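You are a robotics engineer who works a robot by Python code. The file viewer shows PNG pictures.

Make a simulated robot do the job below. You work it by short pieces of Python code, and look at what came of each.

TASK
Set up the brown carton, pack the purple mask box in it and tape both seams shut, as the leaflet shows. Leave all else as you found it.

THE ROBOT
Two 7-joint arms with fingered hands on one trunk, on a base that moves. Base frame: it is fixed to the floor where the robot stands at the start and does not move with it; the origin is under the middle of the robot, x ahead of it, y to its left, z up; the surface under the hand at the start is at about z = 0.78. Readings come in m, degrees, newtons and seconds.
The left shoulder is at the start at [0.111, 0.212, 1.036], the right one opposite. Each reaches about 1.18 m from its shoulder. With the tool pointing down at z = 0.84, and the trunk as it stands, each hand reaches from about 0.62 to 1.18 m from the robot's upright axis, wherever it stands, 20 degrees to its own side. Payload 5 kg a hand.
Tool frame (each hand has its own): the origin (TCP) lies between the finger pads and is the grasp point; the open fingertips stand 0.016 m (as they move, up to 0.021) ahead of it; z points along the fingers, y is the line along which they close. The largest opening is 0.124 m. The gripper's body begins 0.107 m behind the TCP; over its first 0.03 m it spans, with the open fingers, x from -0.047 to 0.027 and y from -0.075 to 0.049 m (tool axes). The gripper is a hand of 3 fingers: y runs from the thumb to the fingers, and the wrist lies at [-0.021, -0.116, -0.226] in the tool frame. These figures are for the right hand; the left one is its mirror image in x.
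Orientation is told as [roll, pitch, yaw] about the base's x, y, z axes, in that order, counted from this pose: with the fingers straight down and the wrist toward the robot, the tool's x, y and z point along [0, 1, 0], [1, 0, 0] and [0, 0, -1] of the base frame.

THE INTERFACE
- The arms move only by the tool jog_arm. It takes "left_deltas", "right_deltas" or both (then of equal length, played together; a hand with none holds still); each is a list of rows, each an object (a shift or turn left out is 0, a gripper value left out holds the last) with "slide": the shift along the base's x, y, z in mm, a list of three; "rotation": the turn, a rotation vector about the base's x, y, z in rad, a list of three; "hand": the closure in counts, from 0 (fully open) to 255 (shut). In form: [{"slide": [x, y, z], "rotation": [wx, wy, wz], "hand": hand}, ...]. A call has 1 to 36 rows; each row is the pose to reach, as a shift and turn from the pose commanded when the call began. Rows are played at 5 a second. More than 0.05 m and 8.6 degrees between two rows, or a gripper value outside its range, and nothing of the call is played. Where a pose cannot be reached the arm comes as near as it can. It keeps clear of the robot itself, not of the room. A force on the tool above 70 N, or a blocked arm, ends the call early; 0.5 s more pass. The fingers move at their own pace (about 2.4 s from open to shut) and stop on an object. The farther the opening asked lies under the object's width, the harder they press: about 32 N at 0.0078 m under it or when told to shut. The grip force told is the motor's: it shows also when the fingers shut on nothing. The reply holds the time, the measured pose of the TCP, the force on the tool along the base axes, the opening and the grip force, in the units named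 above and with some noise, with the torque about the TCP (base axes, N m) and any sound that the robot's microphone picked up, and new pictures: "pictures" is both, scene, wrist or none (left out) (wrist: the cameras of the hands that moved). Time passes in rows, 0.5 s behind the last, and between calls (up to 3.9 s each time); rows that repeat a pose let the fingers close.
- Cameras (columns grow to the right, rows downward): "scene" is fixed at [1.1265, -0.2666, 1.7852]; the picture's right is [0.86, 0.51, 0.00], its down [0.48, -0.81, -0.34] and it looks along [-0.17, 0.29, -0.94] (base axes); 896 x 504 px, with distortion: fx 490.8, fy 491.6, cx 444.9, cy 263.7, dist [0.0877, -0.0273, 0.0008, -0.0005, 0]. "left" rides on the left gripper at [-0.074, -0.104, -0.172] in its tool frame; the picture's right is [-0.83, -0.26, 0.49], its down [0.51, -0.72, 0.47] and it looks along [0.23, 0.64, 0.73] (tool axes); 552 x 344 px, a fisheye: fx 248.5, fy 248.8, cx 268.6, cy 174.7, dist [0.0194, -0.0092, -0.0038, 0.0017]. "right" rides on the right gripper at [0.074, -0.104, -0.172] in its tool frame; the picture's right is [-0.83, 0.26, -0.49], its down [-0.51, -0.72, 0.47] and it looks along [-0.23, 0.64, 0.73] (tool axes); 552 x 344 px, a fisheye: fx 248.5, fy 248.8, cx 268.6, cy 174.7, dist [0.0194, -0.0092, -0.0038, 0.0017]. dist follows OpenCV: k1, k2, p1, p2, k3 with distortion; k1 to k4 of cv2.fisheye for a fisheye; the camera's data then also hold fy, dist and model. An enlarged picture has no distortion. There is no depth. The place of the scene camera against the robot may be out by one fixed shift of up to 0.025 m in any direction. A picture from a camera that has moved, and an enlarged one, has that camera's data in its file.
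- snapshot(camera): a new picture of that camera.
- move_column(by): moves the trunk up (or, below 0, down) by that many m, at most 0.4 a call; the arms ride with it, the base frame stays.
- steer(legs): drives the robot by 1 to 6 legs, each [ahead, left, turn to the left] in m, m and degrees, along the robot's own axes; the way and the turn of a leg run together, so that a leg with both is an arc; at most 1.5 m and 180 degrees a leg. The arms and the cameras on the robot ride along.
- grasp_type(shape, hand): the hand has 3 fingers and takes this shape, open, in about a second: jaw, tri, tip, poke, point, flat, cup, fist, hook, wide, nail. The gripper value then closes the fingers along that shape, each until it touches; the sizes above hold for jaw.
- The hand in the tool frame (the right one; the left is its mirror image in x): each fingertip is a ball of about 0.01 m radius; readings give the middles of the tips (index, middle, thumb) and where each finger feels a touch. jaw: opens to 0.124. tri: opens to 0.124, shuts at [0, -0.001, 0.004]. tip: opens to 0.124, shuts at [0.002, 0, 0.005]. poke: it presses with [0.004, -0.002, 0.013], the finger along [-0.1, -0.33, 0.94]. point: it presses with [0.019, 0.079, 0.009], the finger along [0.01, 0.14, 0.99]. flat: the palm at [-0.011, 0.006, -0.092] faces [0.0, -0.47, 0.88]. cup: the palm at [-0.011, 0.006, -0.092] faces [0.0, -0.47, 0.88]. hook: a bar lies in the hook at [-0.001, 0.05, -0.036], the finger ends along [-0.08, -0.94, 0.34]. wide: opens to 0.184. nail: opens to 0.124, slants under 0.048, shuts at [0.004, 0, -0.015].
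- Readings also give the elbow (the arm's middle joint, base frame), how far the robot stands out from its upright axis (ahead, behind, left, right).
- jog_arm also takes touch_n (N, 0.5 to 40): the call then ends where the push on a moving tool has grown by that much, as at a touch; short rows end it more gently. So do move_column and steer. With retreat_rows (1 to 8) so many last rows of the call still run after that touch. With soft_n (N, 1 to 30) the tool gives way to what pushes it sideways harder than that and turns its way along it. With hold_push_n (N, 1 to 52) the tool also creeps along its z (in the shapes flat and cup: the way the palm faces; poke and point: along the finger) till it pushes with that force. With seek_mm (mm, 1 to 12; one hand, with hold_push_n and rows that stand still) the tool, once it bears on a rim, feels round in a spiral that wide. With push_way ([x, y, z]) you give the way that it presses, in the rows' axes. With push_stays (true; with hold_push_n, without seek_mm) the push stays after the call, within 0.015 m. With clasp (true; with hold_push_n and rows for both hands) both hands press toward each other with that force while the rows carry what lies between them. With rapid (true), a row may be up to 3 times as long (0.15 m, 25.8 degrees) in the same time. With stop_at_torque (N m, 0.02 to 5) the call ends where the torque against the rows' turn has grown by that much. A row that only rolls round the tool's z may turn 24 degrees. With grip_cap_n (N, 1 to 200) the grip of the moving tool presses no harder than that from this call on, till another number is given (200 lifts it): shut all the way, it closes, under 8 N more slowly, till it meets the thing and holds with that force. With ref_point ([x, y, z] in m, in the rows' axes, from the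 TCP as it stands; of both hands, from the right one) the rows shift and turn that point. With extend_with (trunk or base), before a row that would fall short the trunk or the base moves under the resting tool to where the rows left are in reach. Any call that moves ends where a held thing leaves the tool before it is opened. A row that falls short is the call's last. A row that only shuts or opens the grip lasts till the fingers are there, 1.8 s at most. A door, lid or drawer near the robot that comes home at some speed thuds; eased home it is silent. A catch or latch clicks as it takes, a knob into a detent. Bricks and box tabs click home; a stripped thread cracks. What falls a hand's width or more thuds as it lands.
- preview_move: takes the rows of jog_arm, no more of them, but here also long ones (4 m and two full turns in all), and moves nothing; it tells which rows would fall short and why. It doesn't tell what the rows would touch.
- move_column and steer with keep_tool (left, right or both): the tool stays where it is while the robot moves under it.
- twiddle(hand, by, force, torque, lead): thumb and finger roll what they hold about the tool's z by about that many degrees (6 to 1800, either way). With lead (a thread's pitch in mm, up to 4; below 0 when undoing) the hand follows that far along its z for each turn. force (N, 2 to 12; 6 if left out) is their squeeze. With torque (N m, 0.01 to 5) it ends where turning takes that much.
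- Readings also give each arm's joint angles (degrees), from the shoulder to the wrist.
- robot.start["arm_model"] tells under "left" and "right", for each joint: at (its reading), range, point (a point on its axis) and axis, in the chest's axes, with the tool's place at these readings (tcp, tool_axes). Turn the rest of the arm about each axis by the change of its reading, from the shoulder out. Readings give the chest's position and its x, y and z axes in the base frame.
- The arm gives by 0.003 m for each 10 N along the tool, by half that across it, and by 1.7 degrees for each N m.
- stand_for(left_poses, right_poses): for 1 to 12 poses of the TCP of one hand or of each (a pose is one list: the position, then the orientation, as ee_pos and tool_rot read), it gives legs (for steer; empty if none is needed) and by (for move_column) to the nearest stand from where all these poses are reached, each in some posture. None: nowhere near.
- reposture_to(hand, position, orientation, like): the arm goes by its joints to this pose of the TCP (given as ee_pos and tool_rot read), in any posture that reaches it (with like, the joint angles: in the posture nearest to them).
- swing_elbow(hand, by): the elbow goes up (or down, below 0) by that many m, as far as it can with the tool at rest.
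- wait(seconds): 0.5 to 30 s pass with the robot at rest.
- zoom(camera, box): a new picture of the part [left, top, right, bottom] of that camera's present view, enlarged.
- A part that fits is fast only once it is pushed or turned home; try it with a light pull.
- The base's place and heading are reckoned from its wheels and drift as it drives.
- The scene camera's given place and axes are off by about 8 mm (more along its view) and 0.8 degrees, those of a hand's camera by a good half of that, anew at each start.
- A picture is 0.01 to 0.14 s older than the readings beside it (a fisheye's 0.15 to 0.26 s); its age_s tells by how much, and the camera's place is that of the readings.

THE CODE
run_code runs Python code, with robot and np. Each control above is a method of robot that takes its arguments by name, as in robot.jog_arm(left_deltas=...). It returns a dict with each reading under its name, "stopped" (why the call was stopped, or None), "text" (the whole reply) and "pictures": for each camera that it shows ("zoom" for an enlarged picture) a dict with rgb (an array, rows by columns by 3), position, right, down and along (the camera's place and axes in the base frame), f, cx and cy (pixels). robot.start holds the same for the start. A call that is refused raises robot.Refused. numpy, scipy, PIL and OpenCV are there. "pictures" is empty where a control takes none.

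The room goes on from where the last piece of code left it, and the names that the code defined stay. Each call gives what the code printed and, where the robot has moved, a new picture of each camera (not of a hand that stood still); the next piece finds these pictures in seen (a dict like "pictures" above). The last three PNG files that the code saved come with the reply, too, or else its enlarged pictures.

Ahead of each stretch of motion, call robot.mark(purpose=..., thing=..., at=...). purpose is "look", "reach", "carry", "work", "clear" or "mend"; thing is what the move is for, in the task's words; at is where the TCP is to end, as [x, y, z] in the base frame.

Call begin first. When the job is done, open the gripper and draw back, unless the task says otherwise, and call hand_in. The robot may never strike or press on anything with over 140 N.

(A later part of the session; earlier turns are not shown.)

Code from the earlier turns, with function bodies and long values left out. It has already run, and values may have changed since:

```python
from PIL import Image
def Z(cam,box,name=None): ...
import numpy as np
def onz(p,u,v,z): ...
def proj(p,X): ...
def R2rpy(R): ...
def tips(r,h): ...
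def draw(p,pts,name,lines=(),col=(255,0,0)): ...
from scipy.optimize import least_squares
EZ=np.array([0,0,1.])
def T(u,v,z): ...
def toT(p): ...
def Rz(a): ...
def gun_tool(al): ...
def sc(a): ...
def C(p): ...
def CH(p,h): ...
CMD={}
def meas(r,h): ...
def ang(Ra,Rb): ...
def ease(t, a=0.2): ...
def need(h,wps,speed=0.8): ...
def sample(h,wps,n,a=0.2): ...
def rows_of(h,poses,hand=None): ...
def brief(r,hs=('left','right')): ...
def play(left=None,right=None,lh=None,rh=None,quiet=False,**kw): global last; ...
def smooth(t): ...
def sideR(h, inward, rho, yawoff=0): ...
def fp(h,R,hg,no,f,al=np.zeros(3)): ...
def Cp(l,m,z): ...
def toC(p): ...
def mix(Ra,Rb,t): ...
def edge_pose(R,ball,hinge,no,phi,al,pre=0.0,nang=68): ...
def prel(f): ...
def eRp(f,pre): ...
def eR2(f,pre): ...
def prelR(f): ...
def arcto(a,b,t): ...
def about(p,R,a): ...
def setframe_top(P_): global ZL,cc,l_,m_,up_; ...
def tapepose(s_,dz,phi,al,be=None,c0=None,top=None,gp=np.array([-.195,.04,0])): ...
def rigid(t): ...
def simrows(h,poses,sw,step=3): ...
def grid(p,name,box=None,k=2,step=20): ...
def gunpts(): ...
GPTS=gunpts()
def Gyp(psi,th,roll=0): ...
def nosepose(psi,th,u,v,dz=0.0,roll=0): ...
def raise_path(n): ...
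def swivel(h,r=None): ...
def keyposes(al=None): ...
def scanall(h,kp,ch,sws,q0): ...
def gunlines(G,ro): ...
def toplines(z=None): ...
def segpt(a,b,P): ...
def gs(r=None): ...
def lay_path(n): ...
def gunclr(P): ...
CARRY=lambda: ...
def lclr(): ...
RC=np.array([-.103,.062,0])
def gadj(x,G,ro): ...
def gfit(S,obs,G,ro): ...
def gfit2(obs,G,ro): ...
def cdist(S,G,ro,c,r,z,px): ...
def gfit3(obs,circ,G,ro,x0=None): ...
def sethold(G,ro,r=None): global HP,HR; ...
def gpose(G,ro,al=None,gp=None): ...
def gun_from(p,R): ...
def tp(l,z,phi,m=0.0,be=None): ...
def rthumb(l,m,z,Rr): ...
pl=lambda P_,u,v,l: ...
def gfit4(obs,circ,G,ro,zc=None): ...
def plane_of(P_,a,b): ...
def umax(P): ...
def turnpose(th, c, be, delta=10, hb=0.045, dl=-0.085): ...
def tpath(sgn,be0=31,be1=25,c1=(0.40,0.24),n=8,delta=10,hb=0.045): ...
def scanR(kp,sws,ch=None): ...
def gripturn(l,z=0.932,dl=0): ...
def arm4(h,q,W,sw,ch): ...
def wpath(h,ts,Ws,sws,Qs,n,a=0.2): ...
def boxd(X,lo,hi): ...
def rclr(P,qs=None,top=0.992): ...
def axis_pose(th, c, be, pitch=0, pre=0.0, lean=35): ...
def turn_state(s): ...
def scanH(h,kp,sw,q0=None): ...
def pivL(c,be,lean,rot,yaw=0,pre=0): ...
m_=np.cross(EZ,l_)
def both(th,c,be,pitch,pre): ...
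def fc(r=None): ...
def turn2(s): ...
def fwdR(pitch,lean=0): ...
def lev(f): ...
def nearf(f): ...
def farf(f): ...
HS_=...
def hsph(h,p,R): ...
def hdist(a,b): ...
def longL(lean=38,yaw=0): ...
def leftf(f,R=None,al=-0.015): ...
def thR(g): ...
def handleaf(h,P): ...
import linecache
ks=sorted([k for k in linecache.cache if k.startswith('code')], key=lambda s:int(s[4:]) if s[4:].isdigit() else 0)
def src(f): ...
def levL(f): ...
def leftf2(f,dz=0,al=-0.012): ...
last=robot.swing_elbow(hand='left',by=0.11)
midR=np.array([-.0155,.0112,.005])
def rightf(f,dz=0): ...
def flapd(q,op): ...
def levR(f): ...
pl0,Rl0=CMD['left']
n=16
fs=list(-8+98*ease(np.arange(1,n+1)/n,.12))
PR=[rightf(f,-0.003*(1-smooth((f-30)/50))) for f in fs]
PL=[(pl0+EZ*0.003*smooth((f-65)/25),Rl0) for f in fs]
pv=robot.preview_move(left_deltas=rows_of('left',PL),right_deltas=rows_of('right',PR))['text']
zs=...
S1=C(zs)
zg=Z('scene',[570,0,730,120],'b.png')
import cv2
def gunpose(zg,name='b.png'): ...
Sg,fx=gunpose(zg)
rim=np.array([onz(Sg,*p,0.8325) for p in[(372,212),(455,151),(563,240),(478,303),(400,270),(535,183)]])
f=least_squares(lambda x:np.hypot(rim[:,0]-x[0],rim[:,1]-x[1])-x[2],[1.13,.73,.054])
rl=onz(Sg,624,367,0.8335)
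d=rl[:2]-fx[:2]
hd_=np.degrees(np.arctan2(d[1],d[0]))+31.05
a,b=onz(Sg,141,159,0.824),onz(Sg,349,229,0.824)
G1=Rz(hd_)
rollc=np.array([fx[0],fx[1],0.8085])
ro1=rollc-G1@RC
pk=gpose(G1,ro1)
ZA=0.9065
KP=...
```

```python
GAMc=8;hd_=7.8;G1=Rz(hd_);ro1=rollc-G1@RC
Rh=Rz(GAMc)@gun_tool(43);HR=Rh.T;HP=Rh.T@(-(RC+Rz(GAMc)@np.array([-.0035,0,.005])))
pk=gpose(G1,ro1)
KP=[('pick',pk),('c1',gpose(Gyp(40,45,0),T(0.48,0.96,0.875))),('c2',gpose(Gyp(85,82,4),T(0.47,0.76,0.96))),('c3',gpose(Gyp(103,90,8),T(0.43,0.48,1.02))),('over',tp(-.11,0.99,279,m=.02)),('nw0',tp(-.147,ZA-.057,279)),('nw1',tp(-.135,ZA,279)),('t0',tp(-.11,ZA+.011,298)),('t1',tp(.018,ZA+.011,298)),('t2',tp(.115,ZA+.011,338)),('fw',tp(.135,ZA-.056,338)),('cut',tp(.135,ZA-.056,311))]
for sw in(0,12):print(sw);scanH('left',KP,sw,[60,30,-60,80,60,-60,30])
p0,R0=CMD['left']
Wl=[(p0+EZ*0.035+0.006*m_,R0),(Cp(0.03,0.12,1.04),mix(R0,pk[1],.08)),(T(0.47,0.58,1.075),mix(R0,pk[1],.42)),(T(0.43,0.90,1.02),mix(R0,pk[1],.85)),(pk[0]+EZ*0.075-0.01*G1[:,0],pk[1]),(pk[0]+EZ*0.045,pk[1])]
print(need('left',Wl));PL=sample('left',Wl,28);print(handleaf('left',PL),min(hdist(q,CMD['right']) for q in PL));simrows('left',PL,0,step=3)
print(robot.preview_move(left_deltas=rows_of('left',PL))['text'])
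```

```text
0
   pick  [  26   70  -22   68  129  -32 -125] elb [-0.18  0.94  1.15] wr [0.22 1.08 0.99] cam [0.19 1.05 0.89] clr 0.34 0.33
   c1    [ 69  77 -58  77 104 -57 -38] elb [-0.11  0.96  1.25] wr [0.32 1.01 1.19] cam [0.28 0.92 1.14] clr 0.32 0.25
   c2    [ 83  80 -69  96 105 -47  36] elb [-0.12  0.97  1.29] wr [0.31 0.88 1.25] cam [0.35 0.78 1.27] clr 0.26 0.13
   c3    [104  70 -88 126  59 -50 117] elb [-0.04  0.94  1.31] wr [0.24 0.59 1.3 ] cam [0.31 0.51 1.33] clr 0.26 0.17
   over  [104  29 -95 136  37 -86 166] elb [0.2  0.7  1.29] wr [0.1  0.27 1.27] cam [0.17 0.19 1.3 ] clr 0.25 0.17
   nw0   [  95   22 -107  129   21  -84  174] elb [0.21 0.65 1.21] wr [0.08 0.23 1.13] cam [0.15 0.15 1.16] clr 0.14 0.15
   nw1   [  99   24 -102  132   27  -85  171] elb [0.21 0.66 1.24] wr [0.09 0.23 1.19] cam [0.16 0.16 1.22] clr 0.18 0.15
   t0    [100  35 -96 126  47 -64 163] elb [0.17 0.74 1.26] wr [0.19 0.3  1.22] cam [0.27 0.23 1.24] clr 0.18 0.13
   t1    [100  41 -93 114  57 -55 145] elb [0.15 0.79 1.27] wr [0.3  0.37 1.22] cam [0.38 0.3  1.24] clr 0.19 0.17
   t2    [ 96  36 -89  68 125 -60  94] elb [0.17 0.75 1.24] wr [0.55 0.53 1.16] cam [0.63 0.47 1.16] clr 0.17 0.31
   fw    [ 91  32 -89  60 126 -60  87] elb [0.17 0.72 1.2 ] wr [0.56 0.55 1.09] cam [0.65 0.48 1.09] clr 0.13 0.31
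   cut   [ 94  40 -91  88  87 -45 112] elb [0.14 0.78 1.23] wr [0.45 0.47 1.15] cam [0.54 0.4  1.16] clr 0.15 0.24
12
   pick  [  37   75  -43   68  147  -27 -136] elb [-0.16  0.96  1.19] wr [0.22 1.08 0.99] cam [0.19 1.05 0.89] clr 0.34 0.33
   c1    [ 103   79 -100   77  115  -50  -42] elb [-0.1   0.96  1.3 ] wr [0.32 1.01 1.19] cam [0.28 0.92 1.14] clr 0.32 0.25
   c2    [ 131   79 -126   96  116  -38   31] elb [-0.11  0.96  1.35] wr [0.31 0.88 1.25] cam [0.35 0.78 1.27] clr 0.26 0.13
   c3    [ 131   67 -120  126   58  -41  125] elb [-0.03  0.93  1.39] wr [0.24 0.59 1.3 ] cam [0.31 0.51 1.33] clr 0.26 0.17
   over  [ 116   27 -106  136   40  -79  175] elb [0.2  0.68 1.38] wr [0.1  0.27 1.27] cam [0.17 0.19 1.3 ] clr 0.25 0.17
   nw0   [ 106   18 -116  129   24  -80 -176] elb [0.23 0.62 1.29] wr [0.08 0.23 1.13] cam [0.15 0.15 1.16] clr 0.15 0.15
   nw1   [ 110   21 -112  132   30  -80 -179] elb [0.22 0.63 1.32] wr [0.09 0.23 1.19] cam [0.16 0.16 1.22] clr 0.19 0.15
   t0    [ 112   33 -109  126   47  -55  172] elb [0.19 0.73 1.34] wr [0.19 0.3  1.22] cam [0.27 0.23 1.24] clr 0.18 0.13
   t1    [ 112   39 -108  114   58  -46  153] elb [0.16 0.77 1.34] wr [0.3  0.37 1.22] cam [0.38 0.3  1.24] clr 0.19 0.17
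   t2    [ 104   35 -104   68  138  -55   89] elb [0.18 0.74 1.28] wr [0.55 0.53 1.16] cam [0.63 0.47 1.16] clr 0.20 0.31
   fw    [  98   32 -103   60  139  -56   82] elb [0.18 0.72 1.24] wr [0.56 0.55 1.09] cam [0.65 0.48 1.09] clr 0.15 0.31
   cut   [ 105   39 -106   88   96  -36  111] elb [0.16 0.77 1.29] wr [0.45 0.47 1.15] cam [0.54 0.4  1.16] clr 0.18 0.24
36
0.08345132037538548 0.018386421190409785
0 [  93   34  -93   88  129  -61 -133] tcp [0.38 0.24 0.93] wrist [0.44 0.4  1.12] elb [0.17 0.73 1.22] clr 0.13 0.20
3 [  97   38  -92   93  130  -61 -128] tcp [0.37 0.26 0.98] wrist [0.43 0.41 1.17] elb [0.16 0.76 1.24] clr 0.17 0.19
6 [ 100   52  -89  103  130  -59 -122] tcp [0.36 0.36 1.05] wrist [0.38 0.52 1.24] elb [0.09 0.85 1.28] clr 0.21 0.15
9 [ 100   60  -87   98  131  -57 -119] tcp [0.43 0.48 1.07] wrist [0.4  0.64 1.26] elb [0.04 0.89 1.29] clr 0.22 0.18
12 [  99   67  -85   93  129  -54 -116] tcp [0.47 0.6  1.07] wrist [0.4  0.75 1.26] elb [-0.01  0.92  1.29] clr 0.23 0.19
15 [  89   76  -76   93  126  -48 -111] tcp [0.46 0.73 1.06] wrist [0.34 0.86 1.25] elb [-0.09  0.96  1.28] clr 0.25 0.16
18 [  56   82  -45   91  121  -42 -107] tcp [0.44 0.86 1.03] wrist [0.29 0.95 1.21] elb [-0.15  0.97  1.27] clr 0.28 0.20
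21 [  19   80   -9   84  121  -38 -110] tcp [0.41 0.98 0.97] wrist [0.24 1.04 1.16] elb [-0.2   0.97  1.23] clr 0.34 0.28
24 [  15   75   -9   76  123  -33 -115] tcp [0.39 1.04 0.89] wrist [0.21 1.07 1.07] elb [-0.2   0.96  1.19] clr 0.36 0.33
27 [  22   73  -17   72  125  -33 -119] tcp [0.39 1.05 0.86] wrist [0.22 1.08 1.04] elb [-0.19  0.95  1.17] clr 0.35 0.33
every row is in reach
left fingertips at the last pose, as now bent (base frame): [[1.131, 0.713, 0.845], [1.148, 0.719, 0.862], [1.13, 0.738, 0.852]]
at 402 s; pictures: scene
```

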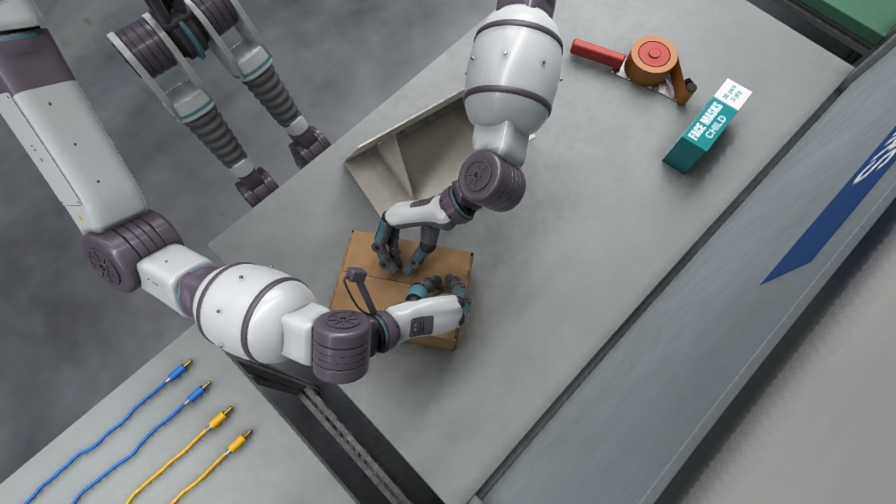

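```python
def setgrip(al,gam):
    global HR,HP
    Rh=Rz(gam)@gun_tool(al);HR=Rh.T;HP=Rh.T@(-(RC+Rz(gam)@np.array([-.0035,0,.005])))
for al in(33,43,52):
    for gam in(-10,0):
        setgrip(al,gam);print(al,gam)
        scanH('left',[('pick',gpose(G1,ro1))],0,[30,70,-25,65,130,-40,-130]);scanH('left',[('nw0',tp(-.14,ZA-.057,279)),('t0',tp(-.11,ZA+.011,298))],3,[95,22,-107,129,21,-84,170])
```

```text
33 -10
   pick  [  52   67  -44   48  132  -61 -137] elb [-0.09  0.93  1.16] wr [0.27 1.14 1.01] cam [0.22 1.12 0.92] clr 0.36 0.37
   nw0   [  94   18 -116  129   -3  -97  177] elb [0.21 0.61 1.19] wr [0.03 0.22 1.07] cam [0.1  0.15 1.12] clr 0.13 0.15
   t0    [ 100   31 -104  131   19  -76  176] elb [0.19 0.71 1.26] wr [0.13 0.28 1.18] cam [0.2  0.22 1.22] clr 0.15 0.11
33 0
   pick  [  43   69  -37   57  129  -50 -125] elb [-0.13  0.94  1.16] wr [0.25 1.11 1.01] cam [0.21 1.08 0.92] clr 0.36 0.36
   nw0   [  95   20 -114  129    4  -89 -178] elb [0.21 0.63 1.2 ] wr [0.05 0.23 1.09] cam [0.12 0.16 1.13] clr 0.13 0.14
   t0    [ 101   34 -103  130   26  -68  178] elb [0.18 0.73 1.26] wr [0.15 0.3  1.19] cam [0.23 0.24 1.23] clr 0.15 0.11
43 -10
   pick  [  40   68  -34   54  139  -54 -147] elb [-0.13  0.94  1.15] wr [0.23 1.13 0.99] cam [0.21 1.11 0.89] clr 0.37 0.36
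   nw0   [  96   16 -113  128   10  -98  170] elb [0.22 0.6  1.21] wr [0.04 0.21 1.1 ] cam [0.11 0.12 1.13] clr 0.14 0.16
   t0    [ 103   30 -101  129   32  -77  166] elb [0.19 0.71 1.28] wr [0.15 0.27 1.21] cam [0.22 0.2  1.24] clr 0.18 0.13
43 0
   pick  [  31   69  -26   62  135  -41 -136] elb [-0.16  0.94  1.15] wr [0.22 1.1  0.99] cam [0.2  1.08 0.89] clr 0.35 0.35
   nw0   [  97   19 -111  129   16  -89  174] elb [0.22 0.62 1.22] wr [0.07 0.22 1.12] cam [0.14 0.14 1.15] clr 0.14 0.15
   t0    [ 103   33 -100  127   40  -68  166] elb [0.18 0.73 1.28] wr [0.17 0.29 1.22] cam [0.25 0.22 1.24] clr 0.18 0.13
52 -10
   pick  [  32   67  -27   56  146  -49 -159] elb [-0.15  0.94  1.14] wr [0.21 1.13 0.97] cam [0.2  1.11 0.86] clr 0.37 0.36
   nw0   [  98   14 -110  127   21  -99  165] elb [0.23 0.58 1.23] wr [0.06 0.19 1.13] cam [0.13 0.1  1.14] clr 0.15 0.17
   t0    [105  28 -99 126  43 -78 157] elb [0.2  0.69 1.29] wr [0.17 0.26 1.23] cam [0.24 0.17 1.25] clr 0.20 0.15
52 0
   pick  [  23   68  -19   65  143  -36 -150] elb [-0.18  0.94  1.14] wr [0.2  1.09 0.97] cam [0.19 1.08 0.86] clr 0.35 0.34
   nw0   [  99   18 -108  127   27  -90  166] elb [0.22 0.61 1.24] wr [0.08 0.2  1.15] cam [0.15 0.12 1.16] clr 0.15 0.16
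   t0    [105  31 -98 124  51 -70 156] elb [0.19 0.71 1.3 ] wr [0.19 0.28 1.24] cam [0.27 0.19 1.25] clr 0.20 0.15
at 402 s; pictures: none, as the robot has not moved
```

```python
setgrip(50,0);pk=gpose(G1,ro1)
KP=[('pick',pk),('c1',gpose(Gyp(40,45,0),T(0.48,0.96,0.875))),('c2',gpose(Gyp(85,82,4),T(0.47,0.76,0.96))),('c3',gpose(Gyp(103,90,8),T(0.43,0.48,1.02))),('over',tp(-.11,0.99,279,m=.02)),('nw0',tp(-.147,ZA-.057,279)),('nw1',tp(-.135,ZA,279)),('t0',tp(-.11,ZA+.011,298)),('t1',tp(.018,ZA+.011,298)),('t2',tp(.115,ZA+.011,338)),('fw',tp(.135,ZA-.056,338)),('cut',tp(.135,ZA-.056,311))]
scanH('left',KP,5,[30,70,-25,65,130,-40,-130])
robot.mark(purpose='work',thing='long flaps of the brown carton (hold them shut)',at=[float(x) for x in CMD['right'][0]-EZ*0.005])
last=robot.swing_elbow(hand='right',by=0.14);brief(last);print(swivel('right'),[np.round(toC(t),4) for t in tips(last,'right')])
pr0,Rr0=CMD['right'];b0=pr0+Rr0@midR;print(toC(b0))
```

```text
pick  [  27   71  -28   64  148  -35 -151] elb [-0.17  0.95  1.16] wr [0.2  1.09 0.98] cam [0.19 1.08 0.87] clr 0.35 0.34
   c1    [ 71  81 -64  81 110 -48 -49] elb [-0.14  0.97  1.27] wr [0.29 1.01 1.18] cam [0.25 0.93 1.12] clr 0.31 0.24
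   c2    [106  82 -96 101  97 -39  36] elb [-0.13  0.97  1.32] wr [0.29 0.86 1.26] cam [0.32 0.75 1.26] clr 0.25 0.13
   c3    [ 117   68 -102  128   53  -53  118] elb [-0.02  0.93  1.35] wr [0.23 0.56 1.31] cam [0.29 0.48 1.33] clr 0.26 0.17
   over  [110  24 -98 134  41 -91 163] elb [0.21 0.66 1.33] wr [0.09 0.24 1.28] cam [0.16 0.16 1.3 ] clr 0.26 0.18
   nw0   [ 100   17 -110  128   26  -90  170] elb [0.22 0.6  1.25] wr [0.07 0.2  1.14] cam [0.14 0.12 1.16] clr 0.15 0.16
   nw1   [ 104   19 -105  130   32  -91  168] elb [0.23 0.62 1.28] wr [0.08 0.21 1.2 ] cam [0.15 0.13 1.21] clr 0.19 0.17
   t0    [ 107   31 -101  125   49  -68  160] elb [0.19 0.72 1.31] wr [0.19 0.28 1.24] cam [0.26 0.2  1.25] clr 0.20 0.14
   t1    [106  38 -99 114  56 -59 143] elb [0.16 0.77 1.31] wr [0.3  0.35 1.24] cam [0.37 0.27 1.25] clr 0.21 0.18
   t2    [101  34 -96  68 124 -60  88] elb [0.18 0.73 1.27] wr [0.55 0.52 1.18] cam [0.63 0.44 1.18] clr 0.20 0.33
   fw    [ 96  31 -95  59 125 -60  81] elb [0.18 0.71 1.23] wr [0.57 0.53 1.11] cam [0.65 0.45 1.11] clr 0.15 0.32
   cut   [100  38 -97  88  84 -47 111] elb [0.16 0.77 1.26] wr [0.45 0.45 1.17] cam [0.53 0.37 1.18] clr 0.18 0.25
t 403.7 stopped None
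  left T [0.3818 0.2385 0.9259] rot [37.9, -0.3, -170.9] err mm [1.7 0.  0. ] 0.3deg F [0.1 1.6 4.7] M [ 0.    0.07 -0.04] gap 0.003 grip 0.1 elb [0.18 0.73 1.25] q [ 100   33 -103   87  138  -57 -138]
  right T [0.4607 0.2668 0.9306] rot [42.1, 0.0, 19.2] err mm [ 0.9  1.7 -3.5] 0.3deg F [-0.4  2.3  1.5] M [ 0.   -0.04  0.04] gap 0.004 grip 0.1 elb [ 0.1  -0.19  1.11] q [ 73  37 -65  83 102 -49   4]
  * left_touch [[-0.0131, 0.0126, 0.0159], None, None]
  * right_touch [None, [-0.0222, 0.0125, 0.0111], None]
-19.700319865589748 [array([0.089 , 0.0182, 0.9331]), array([ 0.0909, -0.0015,  0.9175]), array([0.0659, 0.0102, 0.9277])]
[ 0.088  -0.0013  0.92  ]
at 404 s; pictures: scene
```

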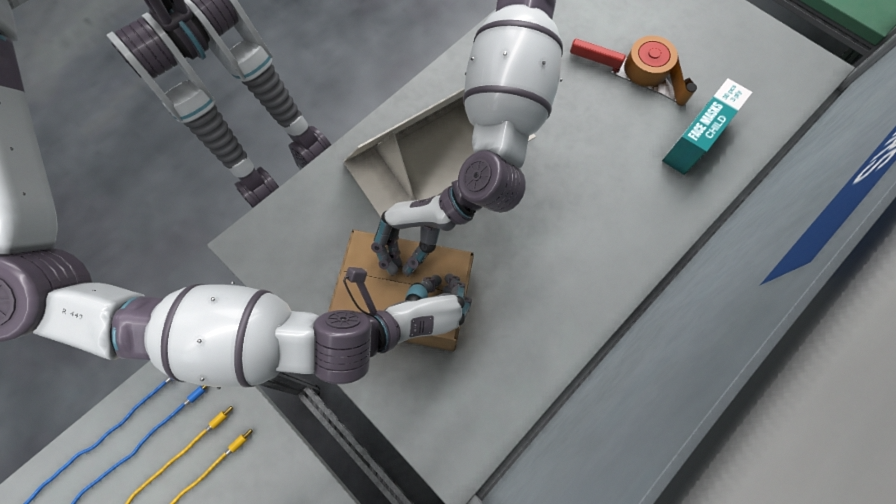

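```python
pr0,Rr0=CMD['right'];b0=pr0+Rr0@midR;RlR2=sideR('right',m_,47)
PRr=[]
for t in(.3,.7,1):
    R_=mix(Rr0,RlR2,t);PRr.append((b0+t*(-0.0055*EZ+0.0005*m_)-R_@midR,R_))
p0,R0=CMD['left']
Wl=[(p0+EZ*0.035+0.006*m_,R0),(Cp(0.03,0.12,1.04),mix(R0,pk[1],.08)),(T(0.47,0.58,1.075),mix(R0,pk[1],.42)),(T(0.43,0.90,1.02),mix(R0,pk[1],.85)),(pk[0]+EZ*0.085-0.012*G1[:,0],pk[1]),(pk[0]+EZ*0.05,pk[1])]
PL=[(p0,R0)]*2+sample('left',Wl,33,0.16);PRr+=[PRr[-1]]*(len(PL)-3)
print(handleaf('left',PL),min(hdist(a,b) for a,b in zip(PL,PRr)),max(np.linalg.norm(a[0]-b[0]) for a,b in zip(PL,PL[1:])))
lh=[None]*14+[0]*(len(PL)-14)
pv=robot.preview_move(left_deltas=rows_of('left',PL,lh),right_deltas=rows_of('right',PRr))['text'];print(pv)
if 'every row' in pv:
    robot.mark(purpose='reach',thing='tape gun',at=[float(x) for x in pk[0]])
    r=play(PL,PRr,lh);fc();print(swivel('left'),lclr(),[np.round(toC(t),4) for t in tips(last,'right')],[np.round(G1.T@(t-rollc),4) for t in tips(last,'left')])
    zs=Z('scene',[300,180,520,370],'z1.png');zg2=Z('scene',[570,0,730,120],'z2.png');zl=Z('left',[170,130,390,344],'z3.png')
```

```text
0.08283139882946128 0.018790738148314265 0.04109373992781579
every row is in reach
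left fingertips at the last pose, as now bent (base frame): [[1.131, 0.714, 0.851], [1.146, 0.717, 0.869], [1.132, 0.739, 0.857]]
right fingertips at the last pose, as now bent (base frame): [[1.007, -0.036, 0.929], [1.014, -0.052, 0.913], [0.987, -0.05, 0.924]]
t 412.6 stopped None
  left T [0.3963 1.0474 0.8608] rot [49.7, -0.2, -82.3] err mm [ 1.6  0.2 -2.7] 0.4deg F [-1.1  0.3  0.3] M [0. 0. 0.] gap 0.1179 grip 0.0 elb [-0.18  0.96  1.2 ] q [  29   76  -31   69  152  -34 -149]
  right T [0.4621 0.2641 0.9303] rot [47.0, -0.3, 19.1] err mm [ 1.9 -0.3  1.1] 0.3deg F [-0.1  0.1 10.4] M [ 0.04 -0.1   0.02] gap 0.0032 grip 0.0 elb [ 0.08 -0.19  1.1 ] q [ 72  36 -63  80 108 -50   0]
  * right_touch [None, [-0.0226, 0.0089, 0.0145], None]
  * left joints allow a turn about the tool's z of [200.0, -360.0]
  * right joints allow a turn about the tool's z of [170.0, -90.0]
FL [-0.8  0.9  0.3] FR [-0.1  0.1 10.4]
9.374854361704722 (np.float64(0.36518743719654195), np.float64(0.5235166336636308), np.float64(0.34259515063654833)) [array([0.0888, 0.0149, 0.9338]), array([ 0.089 , -0.0025,  0.9155]), array([0.0656, 0.0075, 0.9276])] [array([-0.0034, -0.0683,  0.0435]), array([ 0.0113, -0.0715,  0.0606]), array([0.0002, 0.0718, 0.0502])]
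at 413 s; pictures: scene, right, left, z1.png, z2.png, z3.png
```

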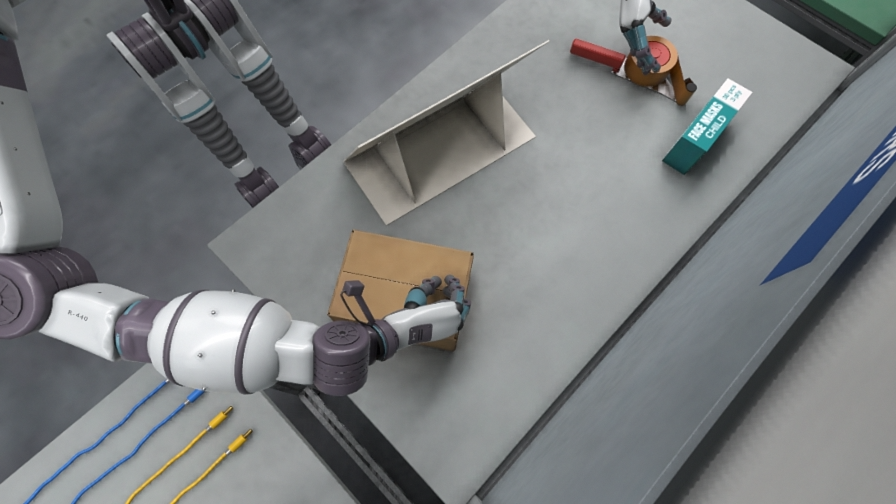

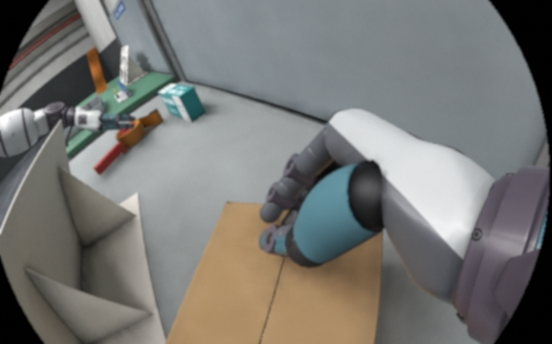

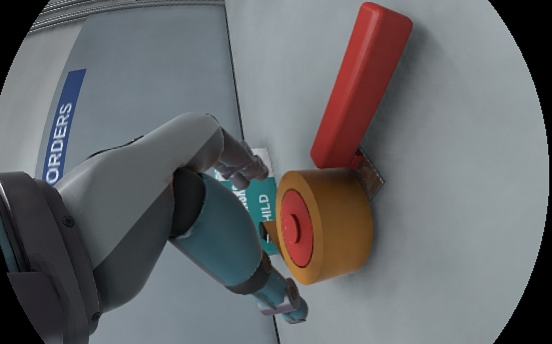

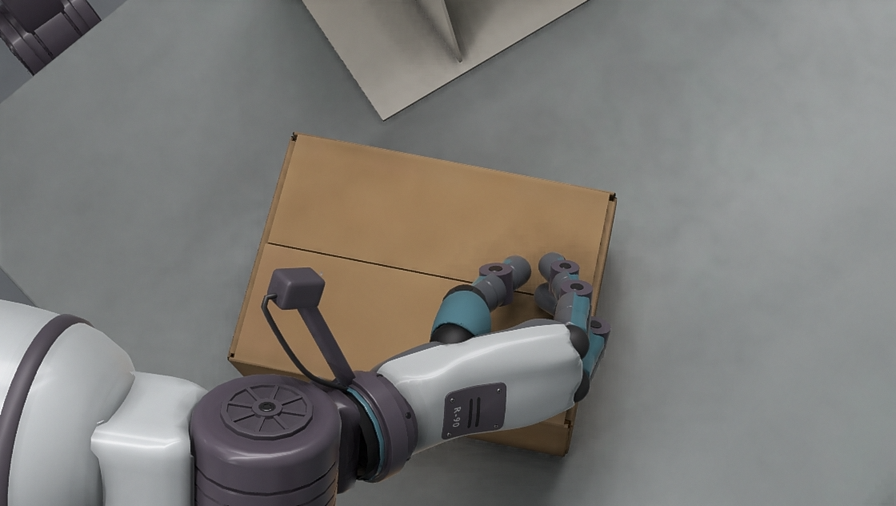

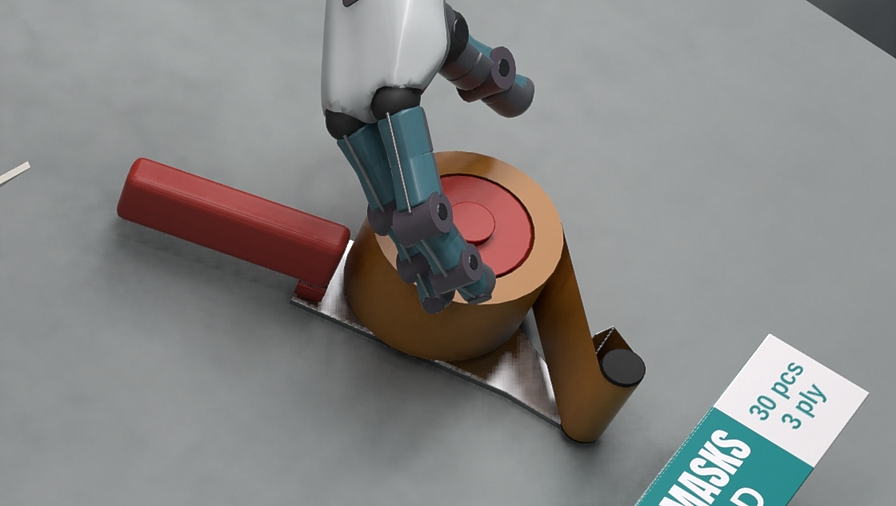

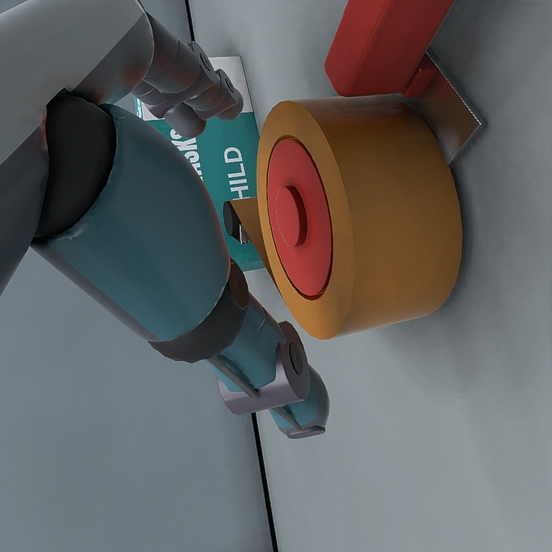

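```python
H1=CH(zl,'left');draw(H1,list(tips(last,'left')),'z3.png',gunlines(G1,ro1))
S2=C(zg2);draw(S2,list(tips(last,'left')),'z2.png',gunlines(G1,ro1))
S1=C(zs)
for z in(0.906,):
    cn=[onz(S1,*px,z) for px in[(294,135),(614,195),(569,424),(230,357)]];print([np.round(toC(x),4) for x in cn])
    print([np.round(toC(onz(S1,u,v,z)),4) for u,v in((268,243),(340,256),(440,276),(528,293))])
zn=Z('scene',[335,225,395,300],'z1.png')
```

```text
[array([-0.119,  0.086,  0.906]), array([0.1206, 0.0858, 0.906 ]), array([ 0.1197, -0.0849,  0.906 ]), array([-0.1203, -0.0847,  0.906 ])]
[array([-0.116 ,  0.0012,  0.906 ]), array([-0.0632,  0.0017,  0.906 ]), array([0.0101, 0.0011, 0.906 ]), array([0.0738, 0.001 , 0.906 ])]
at 413 s; pictures: z3.png, z2.png, z1.png
```

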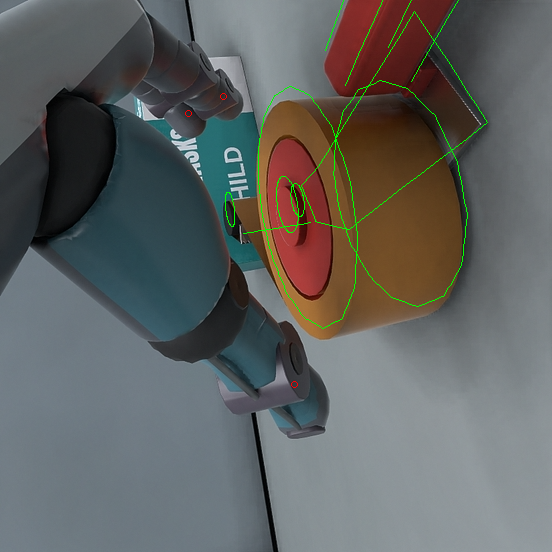

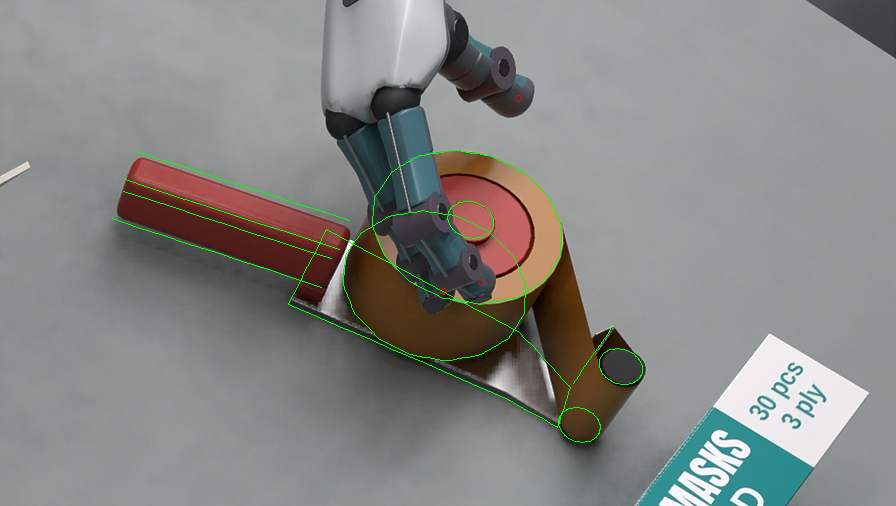

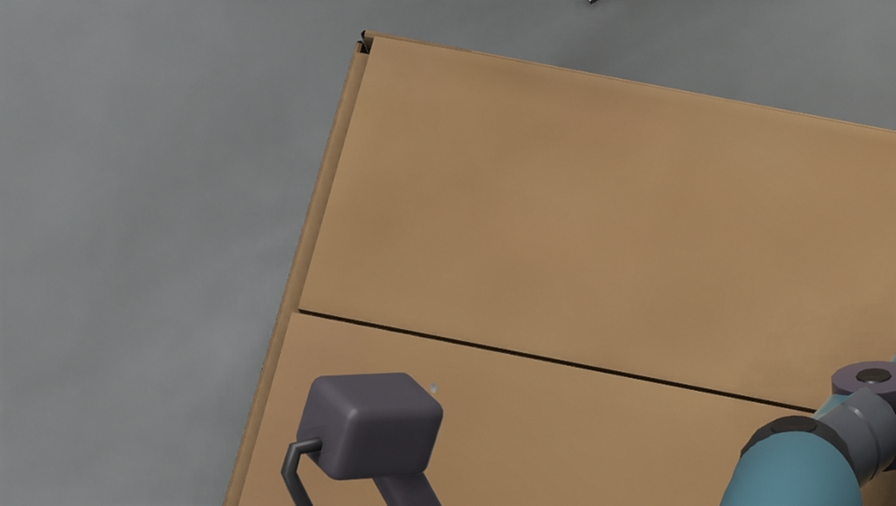

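```python
pk2=(pk[0]+EZ*0.002,pk[1])
P=sample('left',[pk2],5)
r=play(P+[pk2]*4,None,[0]*5+[255]*4)
p,R=meas(r,'left')
print([np.round(G1.T@(t-rollc),4) for t in tips(r,'left')]);print([None if t is None else np.round(G1.T@(p+R@np.array(t)-rollc),4) for t in r['left_touch']])
zg2=Z('scene',[570,0,730,120]);S2=C(zg2);draw(S2,list(tips(last,'left')),'z2.png',gunlines(G1,ro1))
zl=Z('left',[170,130,390,344]);H1=CH(zl,'left');draw(H1,list(tips(last,'left')),'z3.png',gunlines(G1,ro1))
```

```text
t 416.0 stopped None
  left T [0.3947 1.0476 0.8127] rot [49.7, -0.1, -82.3] err mm [-0.   0.5 -2.8] 0.3deg F [-1.3 -0.   1. ] M [ 0.09  0.   -0.01] gap 0.1046 grip 32.3 elb [-0.17  0.94  1.14] q [  26   69  -23   64  143  -37 -148]
  * left_mean force [-0.28, 0.49, -0.07]
  * left_touch [[-0.0097, 0.0531, -0.0032], [0.0159, 0.0522, 0.0047], [-0.0002, -0.052, 0.0002]]
  * right_mean force [-0.87, -0.4, 9.01]
  * right_touch [None, [-0.0222, 0.0088, 0.0144], None]
  * left joints allow a turn about the tool's z of [220.0, -360.0]
[array([-0.0036, -0.0607, -0.007 ]), array([ 0.0103, -0.0592,  0.0128]), array([-0.    ,  0.0605,  0.0022])]
[array([-0.0121, -0.0527, -0.001 ]), array([ 0.0104, -0.0518,  0.0134]), array([-0.0032,  0.0524,  0.0038])]
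at 416 s; pictures: scene, left, z2.png, z3.png
```

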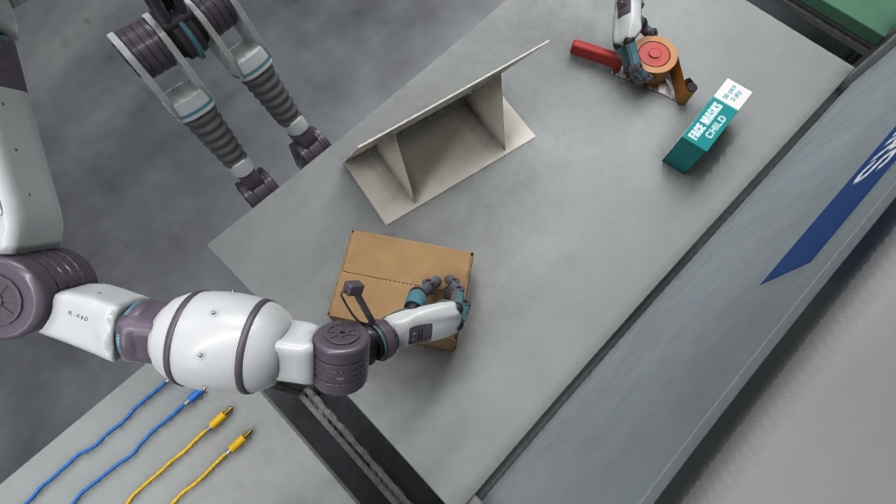

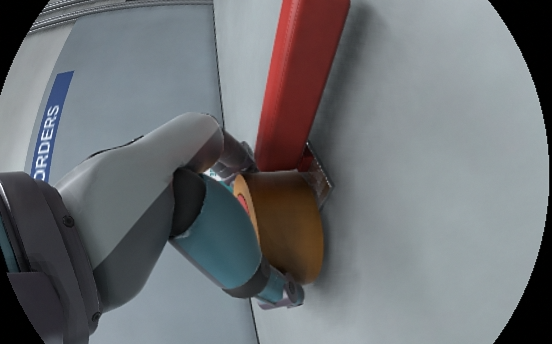

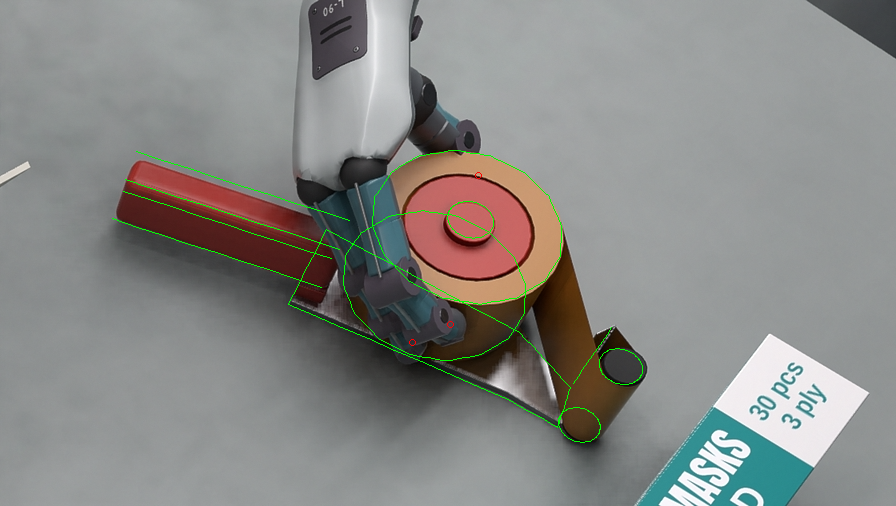

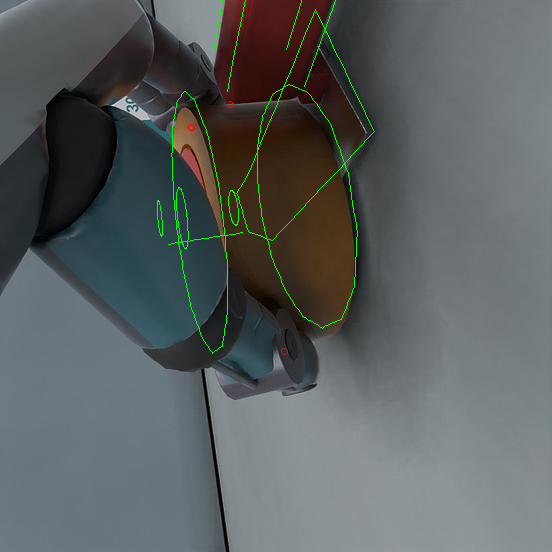

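```python
REF=zl;zg3=Z('scene',[640,30,720,115],'z1.png');S3=C(zg3)
im=zg3['rgb'].astype(int);dark=((im.sum(2)<190)&(abs(im[...,0]-im[...,2])<12)).astype(np.uint8)
dark=cv2.morphologyEx(dark,cv2.MORPH_OPEN,np.ones((7,7),np.uint8));nl,lab,st,ce=cv2.connectedComponentsWithStats(dark)
pr_=proj(S3,ro1+EZ*0.025);k=min([i for i in range(1,nl) if st[i,4]>500],key=lambda i:np.hypot(*(ce[i]-pr_)));print(ce[k],pr_,st[k])
rl=onz(S3,*ce[k],0.8335);d=rl[:2]-rollc[:2];hd2=np.degrees(np.arctan2(d[1],d[0]))+31.05;print(rl,np.linalg.norm(d),hd2)
G2=Rz(hd2);ro2=np.array([rl[0],rl[1],0.8085])-0.0005*G2[:,0];sethold(G2,ro2);print(HP)
W=[gpose(Gyp(hd2+2,4,0),T(0.503,1.025,0.835)),gpose(Gyp(40,45,0),T(0.48,0.96,0.875)),gpose(Gyp(85,82,4),T(0.47,0.76,0.96)),gpose(Gyp(103,90,8),T(0.43,0.48,1.03)),tp(-.115,1.0,279,m=.04)]
print(toT(ro2),need('left',W,1.0));PL=sample('left',W,36,0.14);A=np.array(list(gunclr(PL)));print(A[:,1:].min(0),A[:6,1],umax(PL),handleaf('left',PL))
print(max(ang(a[1],b[1]) for a,b in zip(PL,PL[1:])),max(np.linalg.norm(a[0]-b[0]) for a,b in zip(PL,PL[1:])))
def gunhand(P,q=None):
    B=hsph('right',*(q or CMD['right']));o=[]
    for p,R in P:
        G,ro=gun_from(p,R);X=ro+GPTS@G.T;o.append((np.linalg.norm(X[:,None]-B[None],axis=2)-HS_[:,3][None]).min())
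    return np.round(o,3)
print(gunhand(PL[-6:]),len(GPTS));simrows('left',PL,-10,step=4)
print(robot.preview_move(left_deltas=rows_of('left',PL))['text'])
```

```text
[519.7257 339.5208] [514.7152 339.0658] [ 488  315   63   51 2621]
[1.2448 0.6793 0.8335] 0.12153473512668299 8.441269634695583
[0.0664 0.0617 0.085 ]
[0.5177 1.0307 0.8085] 37
[0.006 0.178 0.032 0.079 0.078] [0.006 0.015 0.026 0.035 0.043 0.049] 0.5277936627729255 0.09598311615547568
7.2031392798661145 0.04531160013826455
[0.085 0.089 0.085 0.087 0.091 0.092] 108
0 [  20   64   -8   66  127  -41 -139] tcp [0.39 1.05 0.82] wrist [0.2  1.09 0.98] elb [-0.19  0.93  1.11] clr 0.35 0.34
4 [  15   69   -1   77  110  -42 -103] tcp [0.38 1.02 0.88] wrist [0.21 1.07 1.07] elb [-0.21  0.95  1.15] clr 0.35 0.31
8 [ 31  73 -14  81  99 -53 -59] tcp [0.38 0.96 0.94] wrist [0.27 1.02 1.16] elb [-0.16  0.96  1.19] clr 0.32 0.26
12 [ 42  75 -23  86  98 -56 -23] tcp [0.39 0.88 0.99] wrist [0.29 0.98 1.21] elb [-0.15  0.96  1.21] clr 0.30 0.20
16 [ 46  77 -26  96  93 -51  18] tcp [0.41 0.78 1.05] wrist [0.29 0.9  1.24] elb [-0.15  0.96  1.23] clr 0.27 0.13
20 [ 61  76 -40 111  75 -51  62] tcp [0.42 0.65 1.1 ] wrist [0.28 0.77 1.28] elb [-0.12  0.96  1.24] clr 0.24 0.15
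24 [ 84  68 -63 127  54 -63 104] tcp [0.39 0.48 1.14] wrist [0.23 0.58 1.32] elb [-0.03  0.93  1.25] clr 0.27 0.18
28 [ 93  52 -74 135  43 -80 129] tcp [0.34 0.33 1.14] wrist [0.18 0.42 1.31] elb [0.08 0.85 1.25] clr 0.27 0.16
32 [ 96  31 -82 138  37 -98 148] tcp [0.26 0.2  1.12] wrist [0.1  0.28 1.3 ] elb [0.18 0.72 1.24] clr 0.22 0.15
35 [  96   26  -85  137   35 -102  153] tcp [0.24 0.17 1.12] wrist [0.07 0.25 1.29] elb [0.2  0.67 1.23] clr 0.20 0.17
every row is in reach
left fingertips at the last pose, as now bent (base frame): [[0.824, -0.081, 1.104], [0.815, -0.063, 1.09], [0.708, -0.112, 1.117]]
at 416 s; pictures: scene, z1.png
```

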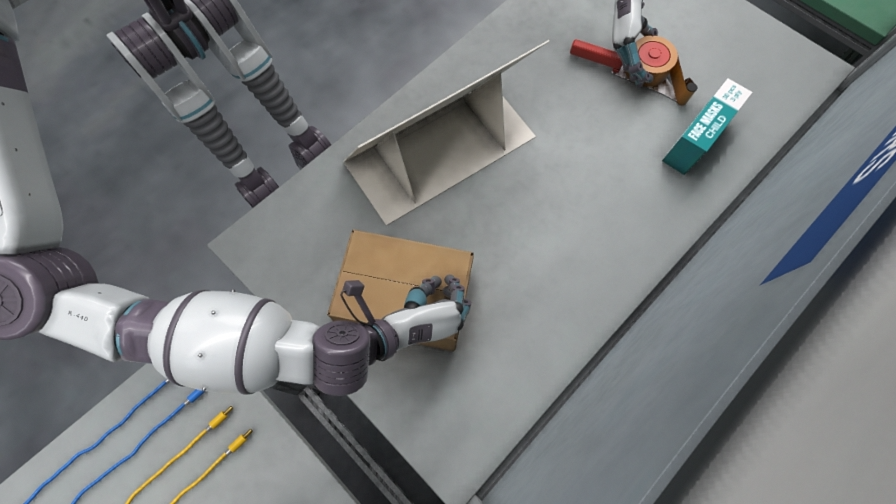

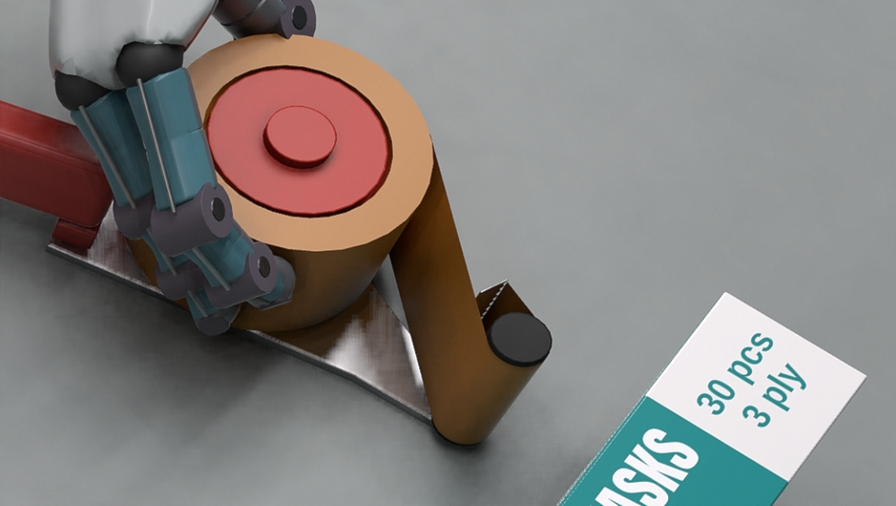

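```python
robot.mark(purpose='carry',thing='tape gun',at=[float(x) for x in PL[-1][0]])
r=play(left=PL);gs();print(swivel('left'),lclr())
G,ro=gun_from(*meas(last,'left'))
zs=Z('scene',[260,140,440,320]);S1=C(zs);draw(S1,[],'z1.png',gunlines(G,ro)+toplines(0.906))
zl=Z('left',[170,130,390,344]);Image.fromarray(np.hstack([REF['rgb'],zl['rgb']])).save('z2.png')
sr=robot.snapshot(camera='right')['pictures']['right'];draw(CH(sr,'right'),[],'z3.png',gunlines(G,ro)+toplines(0.906))
```

```text
t 423.6 stopped None
  left T [0.243  0.1658 1.1101] rot [-40.2, 8.1, 19.4] err mm [ 2.2 -0.3 -5.4] 0.4deg F [-0.6 -1.  -4.8] M [ 0.02  0.03 -0.02] gap 0.1046 grip 31.8 elb [0.16 0.63 1.08] q [  74   21  -67  137   22 -113  133]
  * left_touch [[-0.0067, 0.0532, -0.0012], [0.0164, 0.0533, 0.0047], [0.0005, -0.0519, 0.0008]]
  * right_touch [None, [-0.0217, 0.0088, 0.0136], None]
  * left joints allow a turn about the tool's z of [360.0, -30.0]
roller [-0.113   0.0389  0.9947] phi 278.8 FL [-1.  -0.5 -0.8] ML [ 0.03  0.01 -0.02] FR [-0.6 -0.6  9.9] gap 0.1046 None
-32.40377681994969 (np.float64(0.11895422285055657), np.float64(0.11895422285055657), np.float64(0.16587214515907603))
at 424 s; pictures: scene, left, z1.png, z2.png, z3.png
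```

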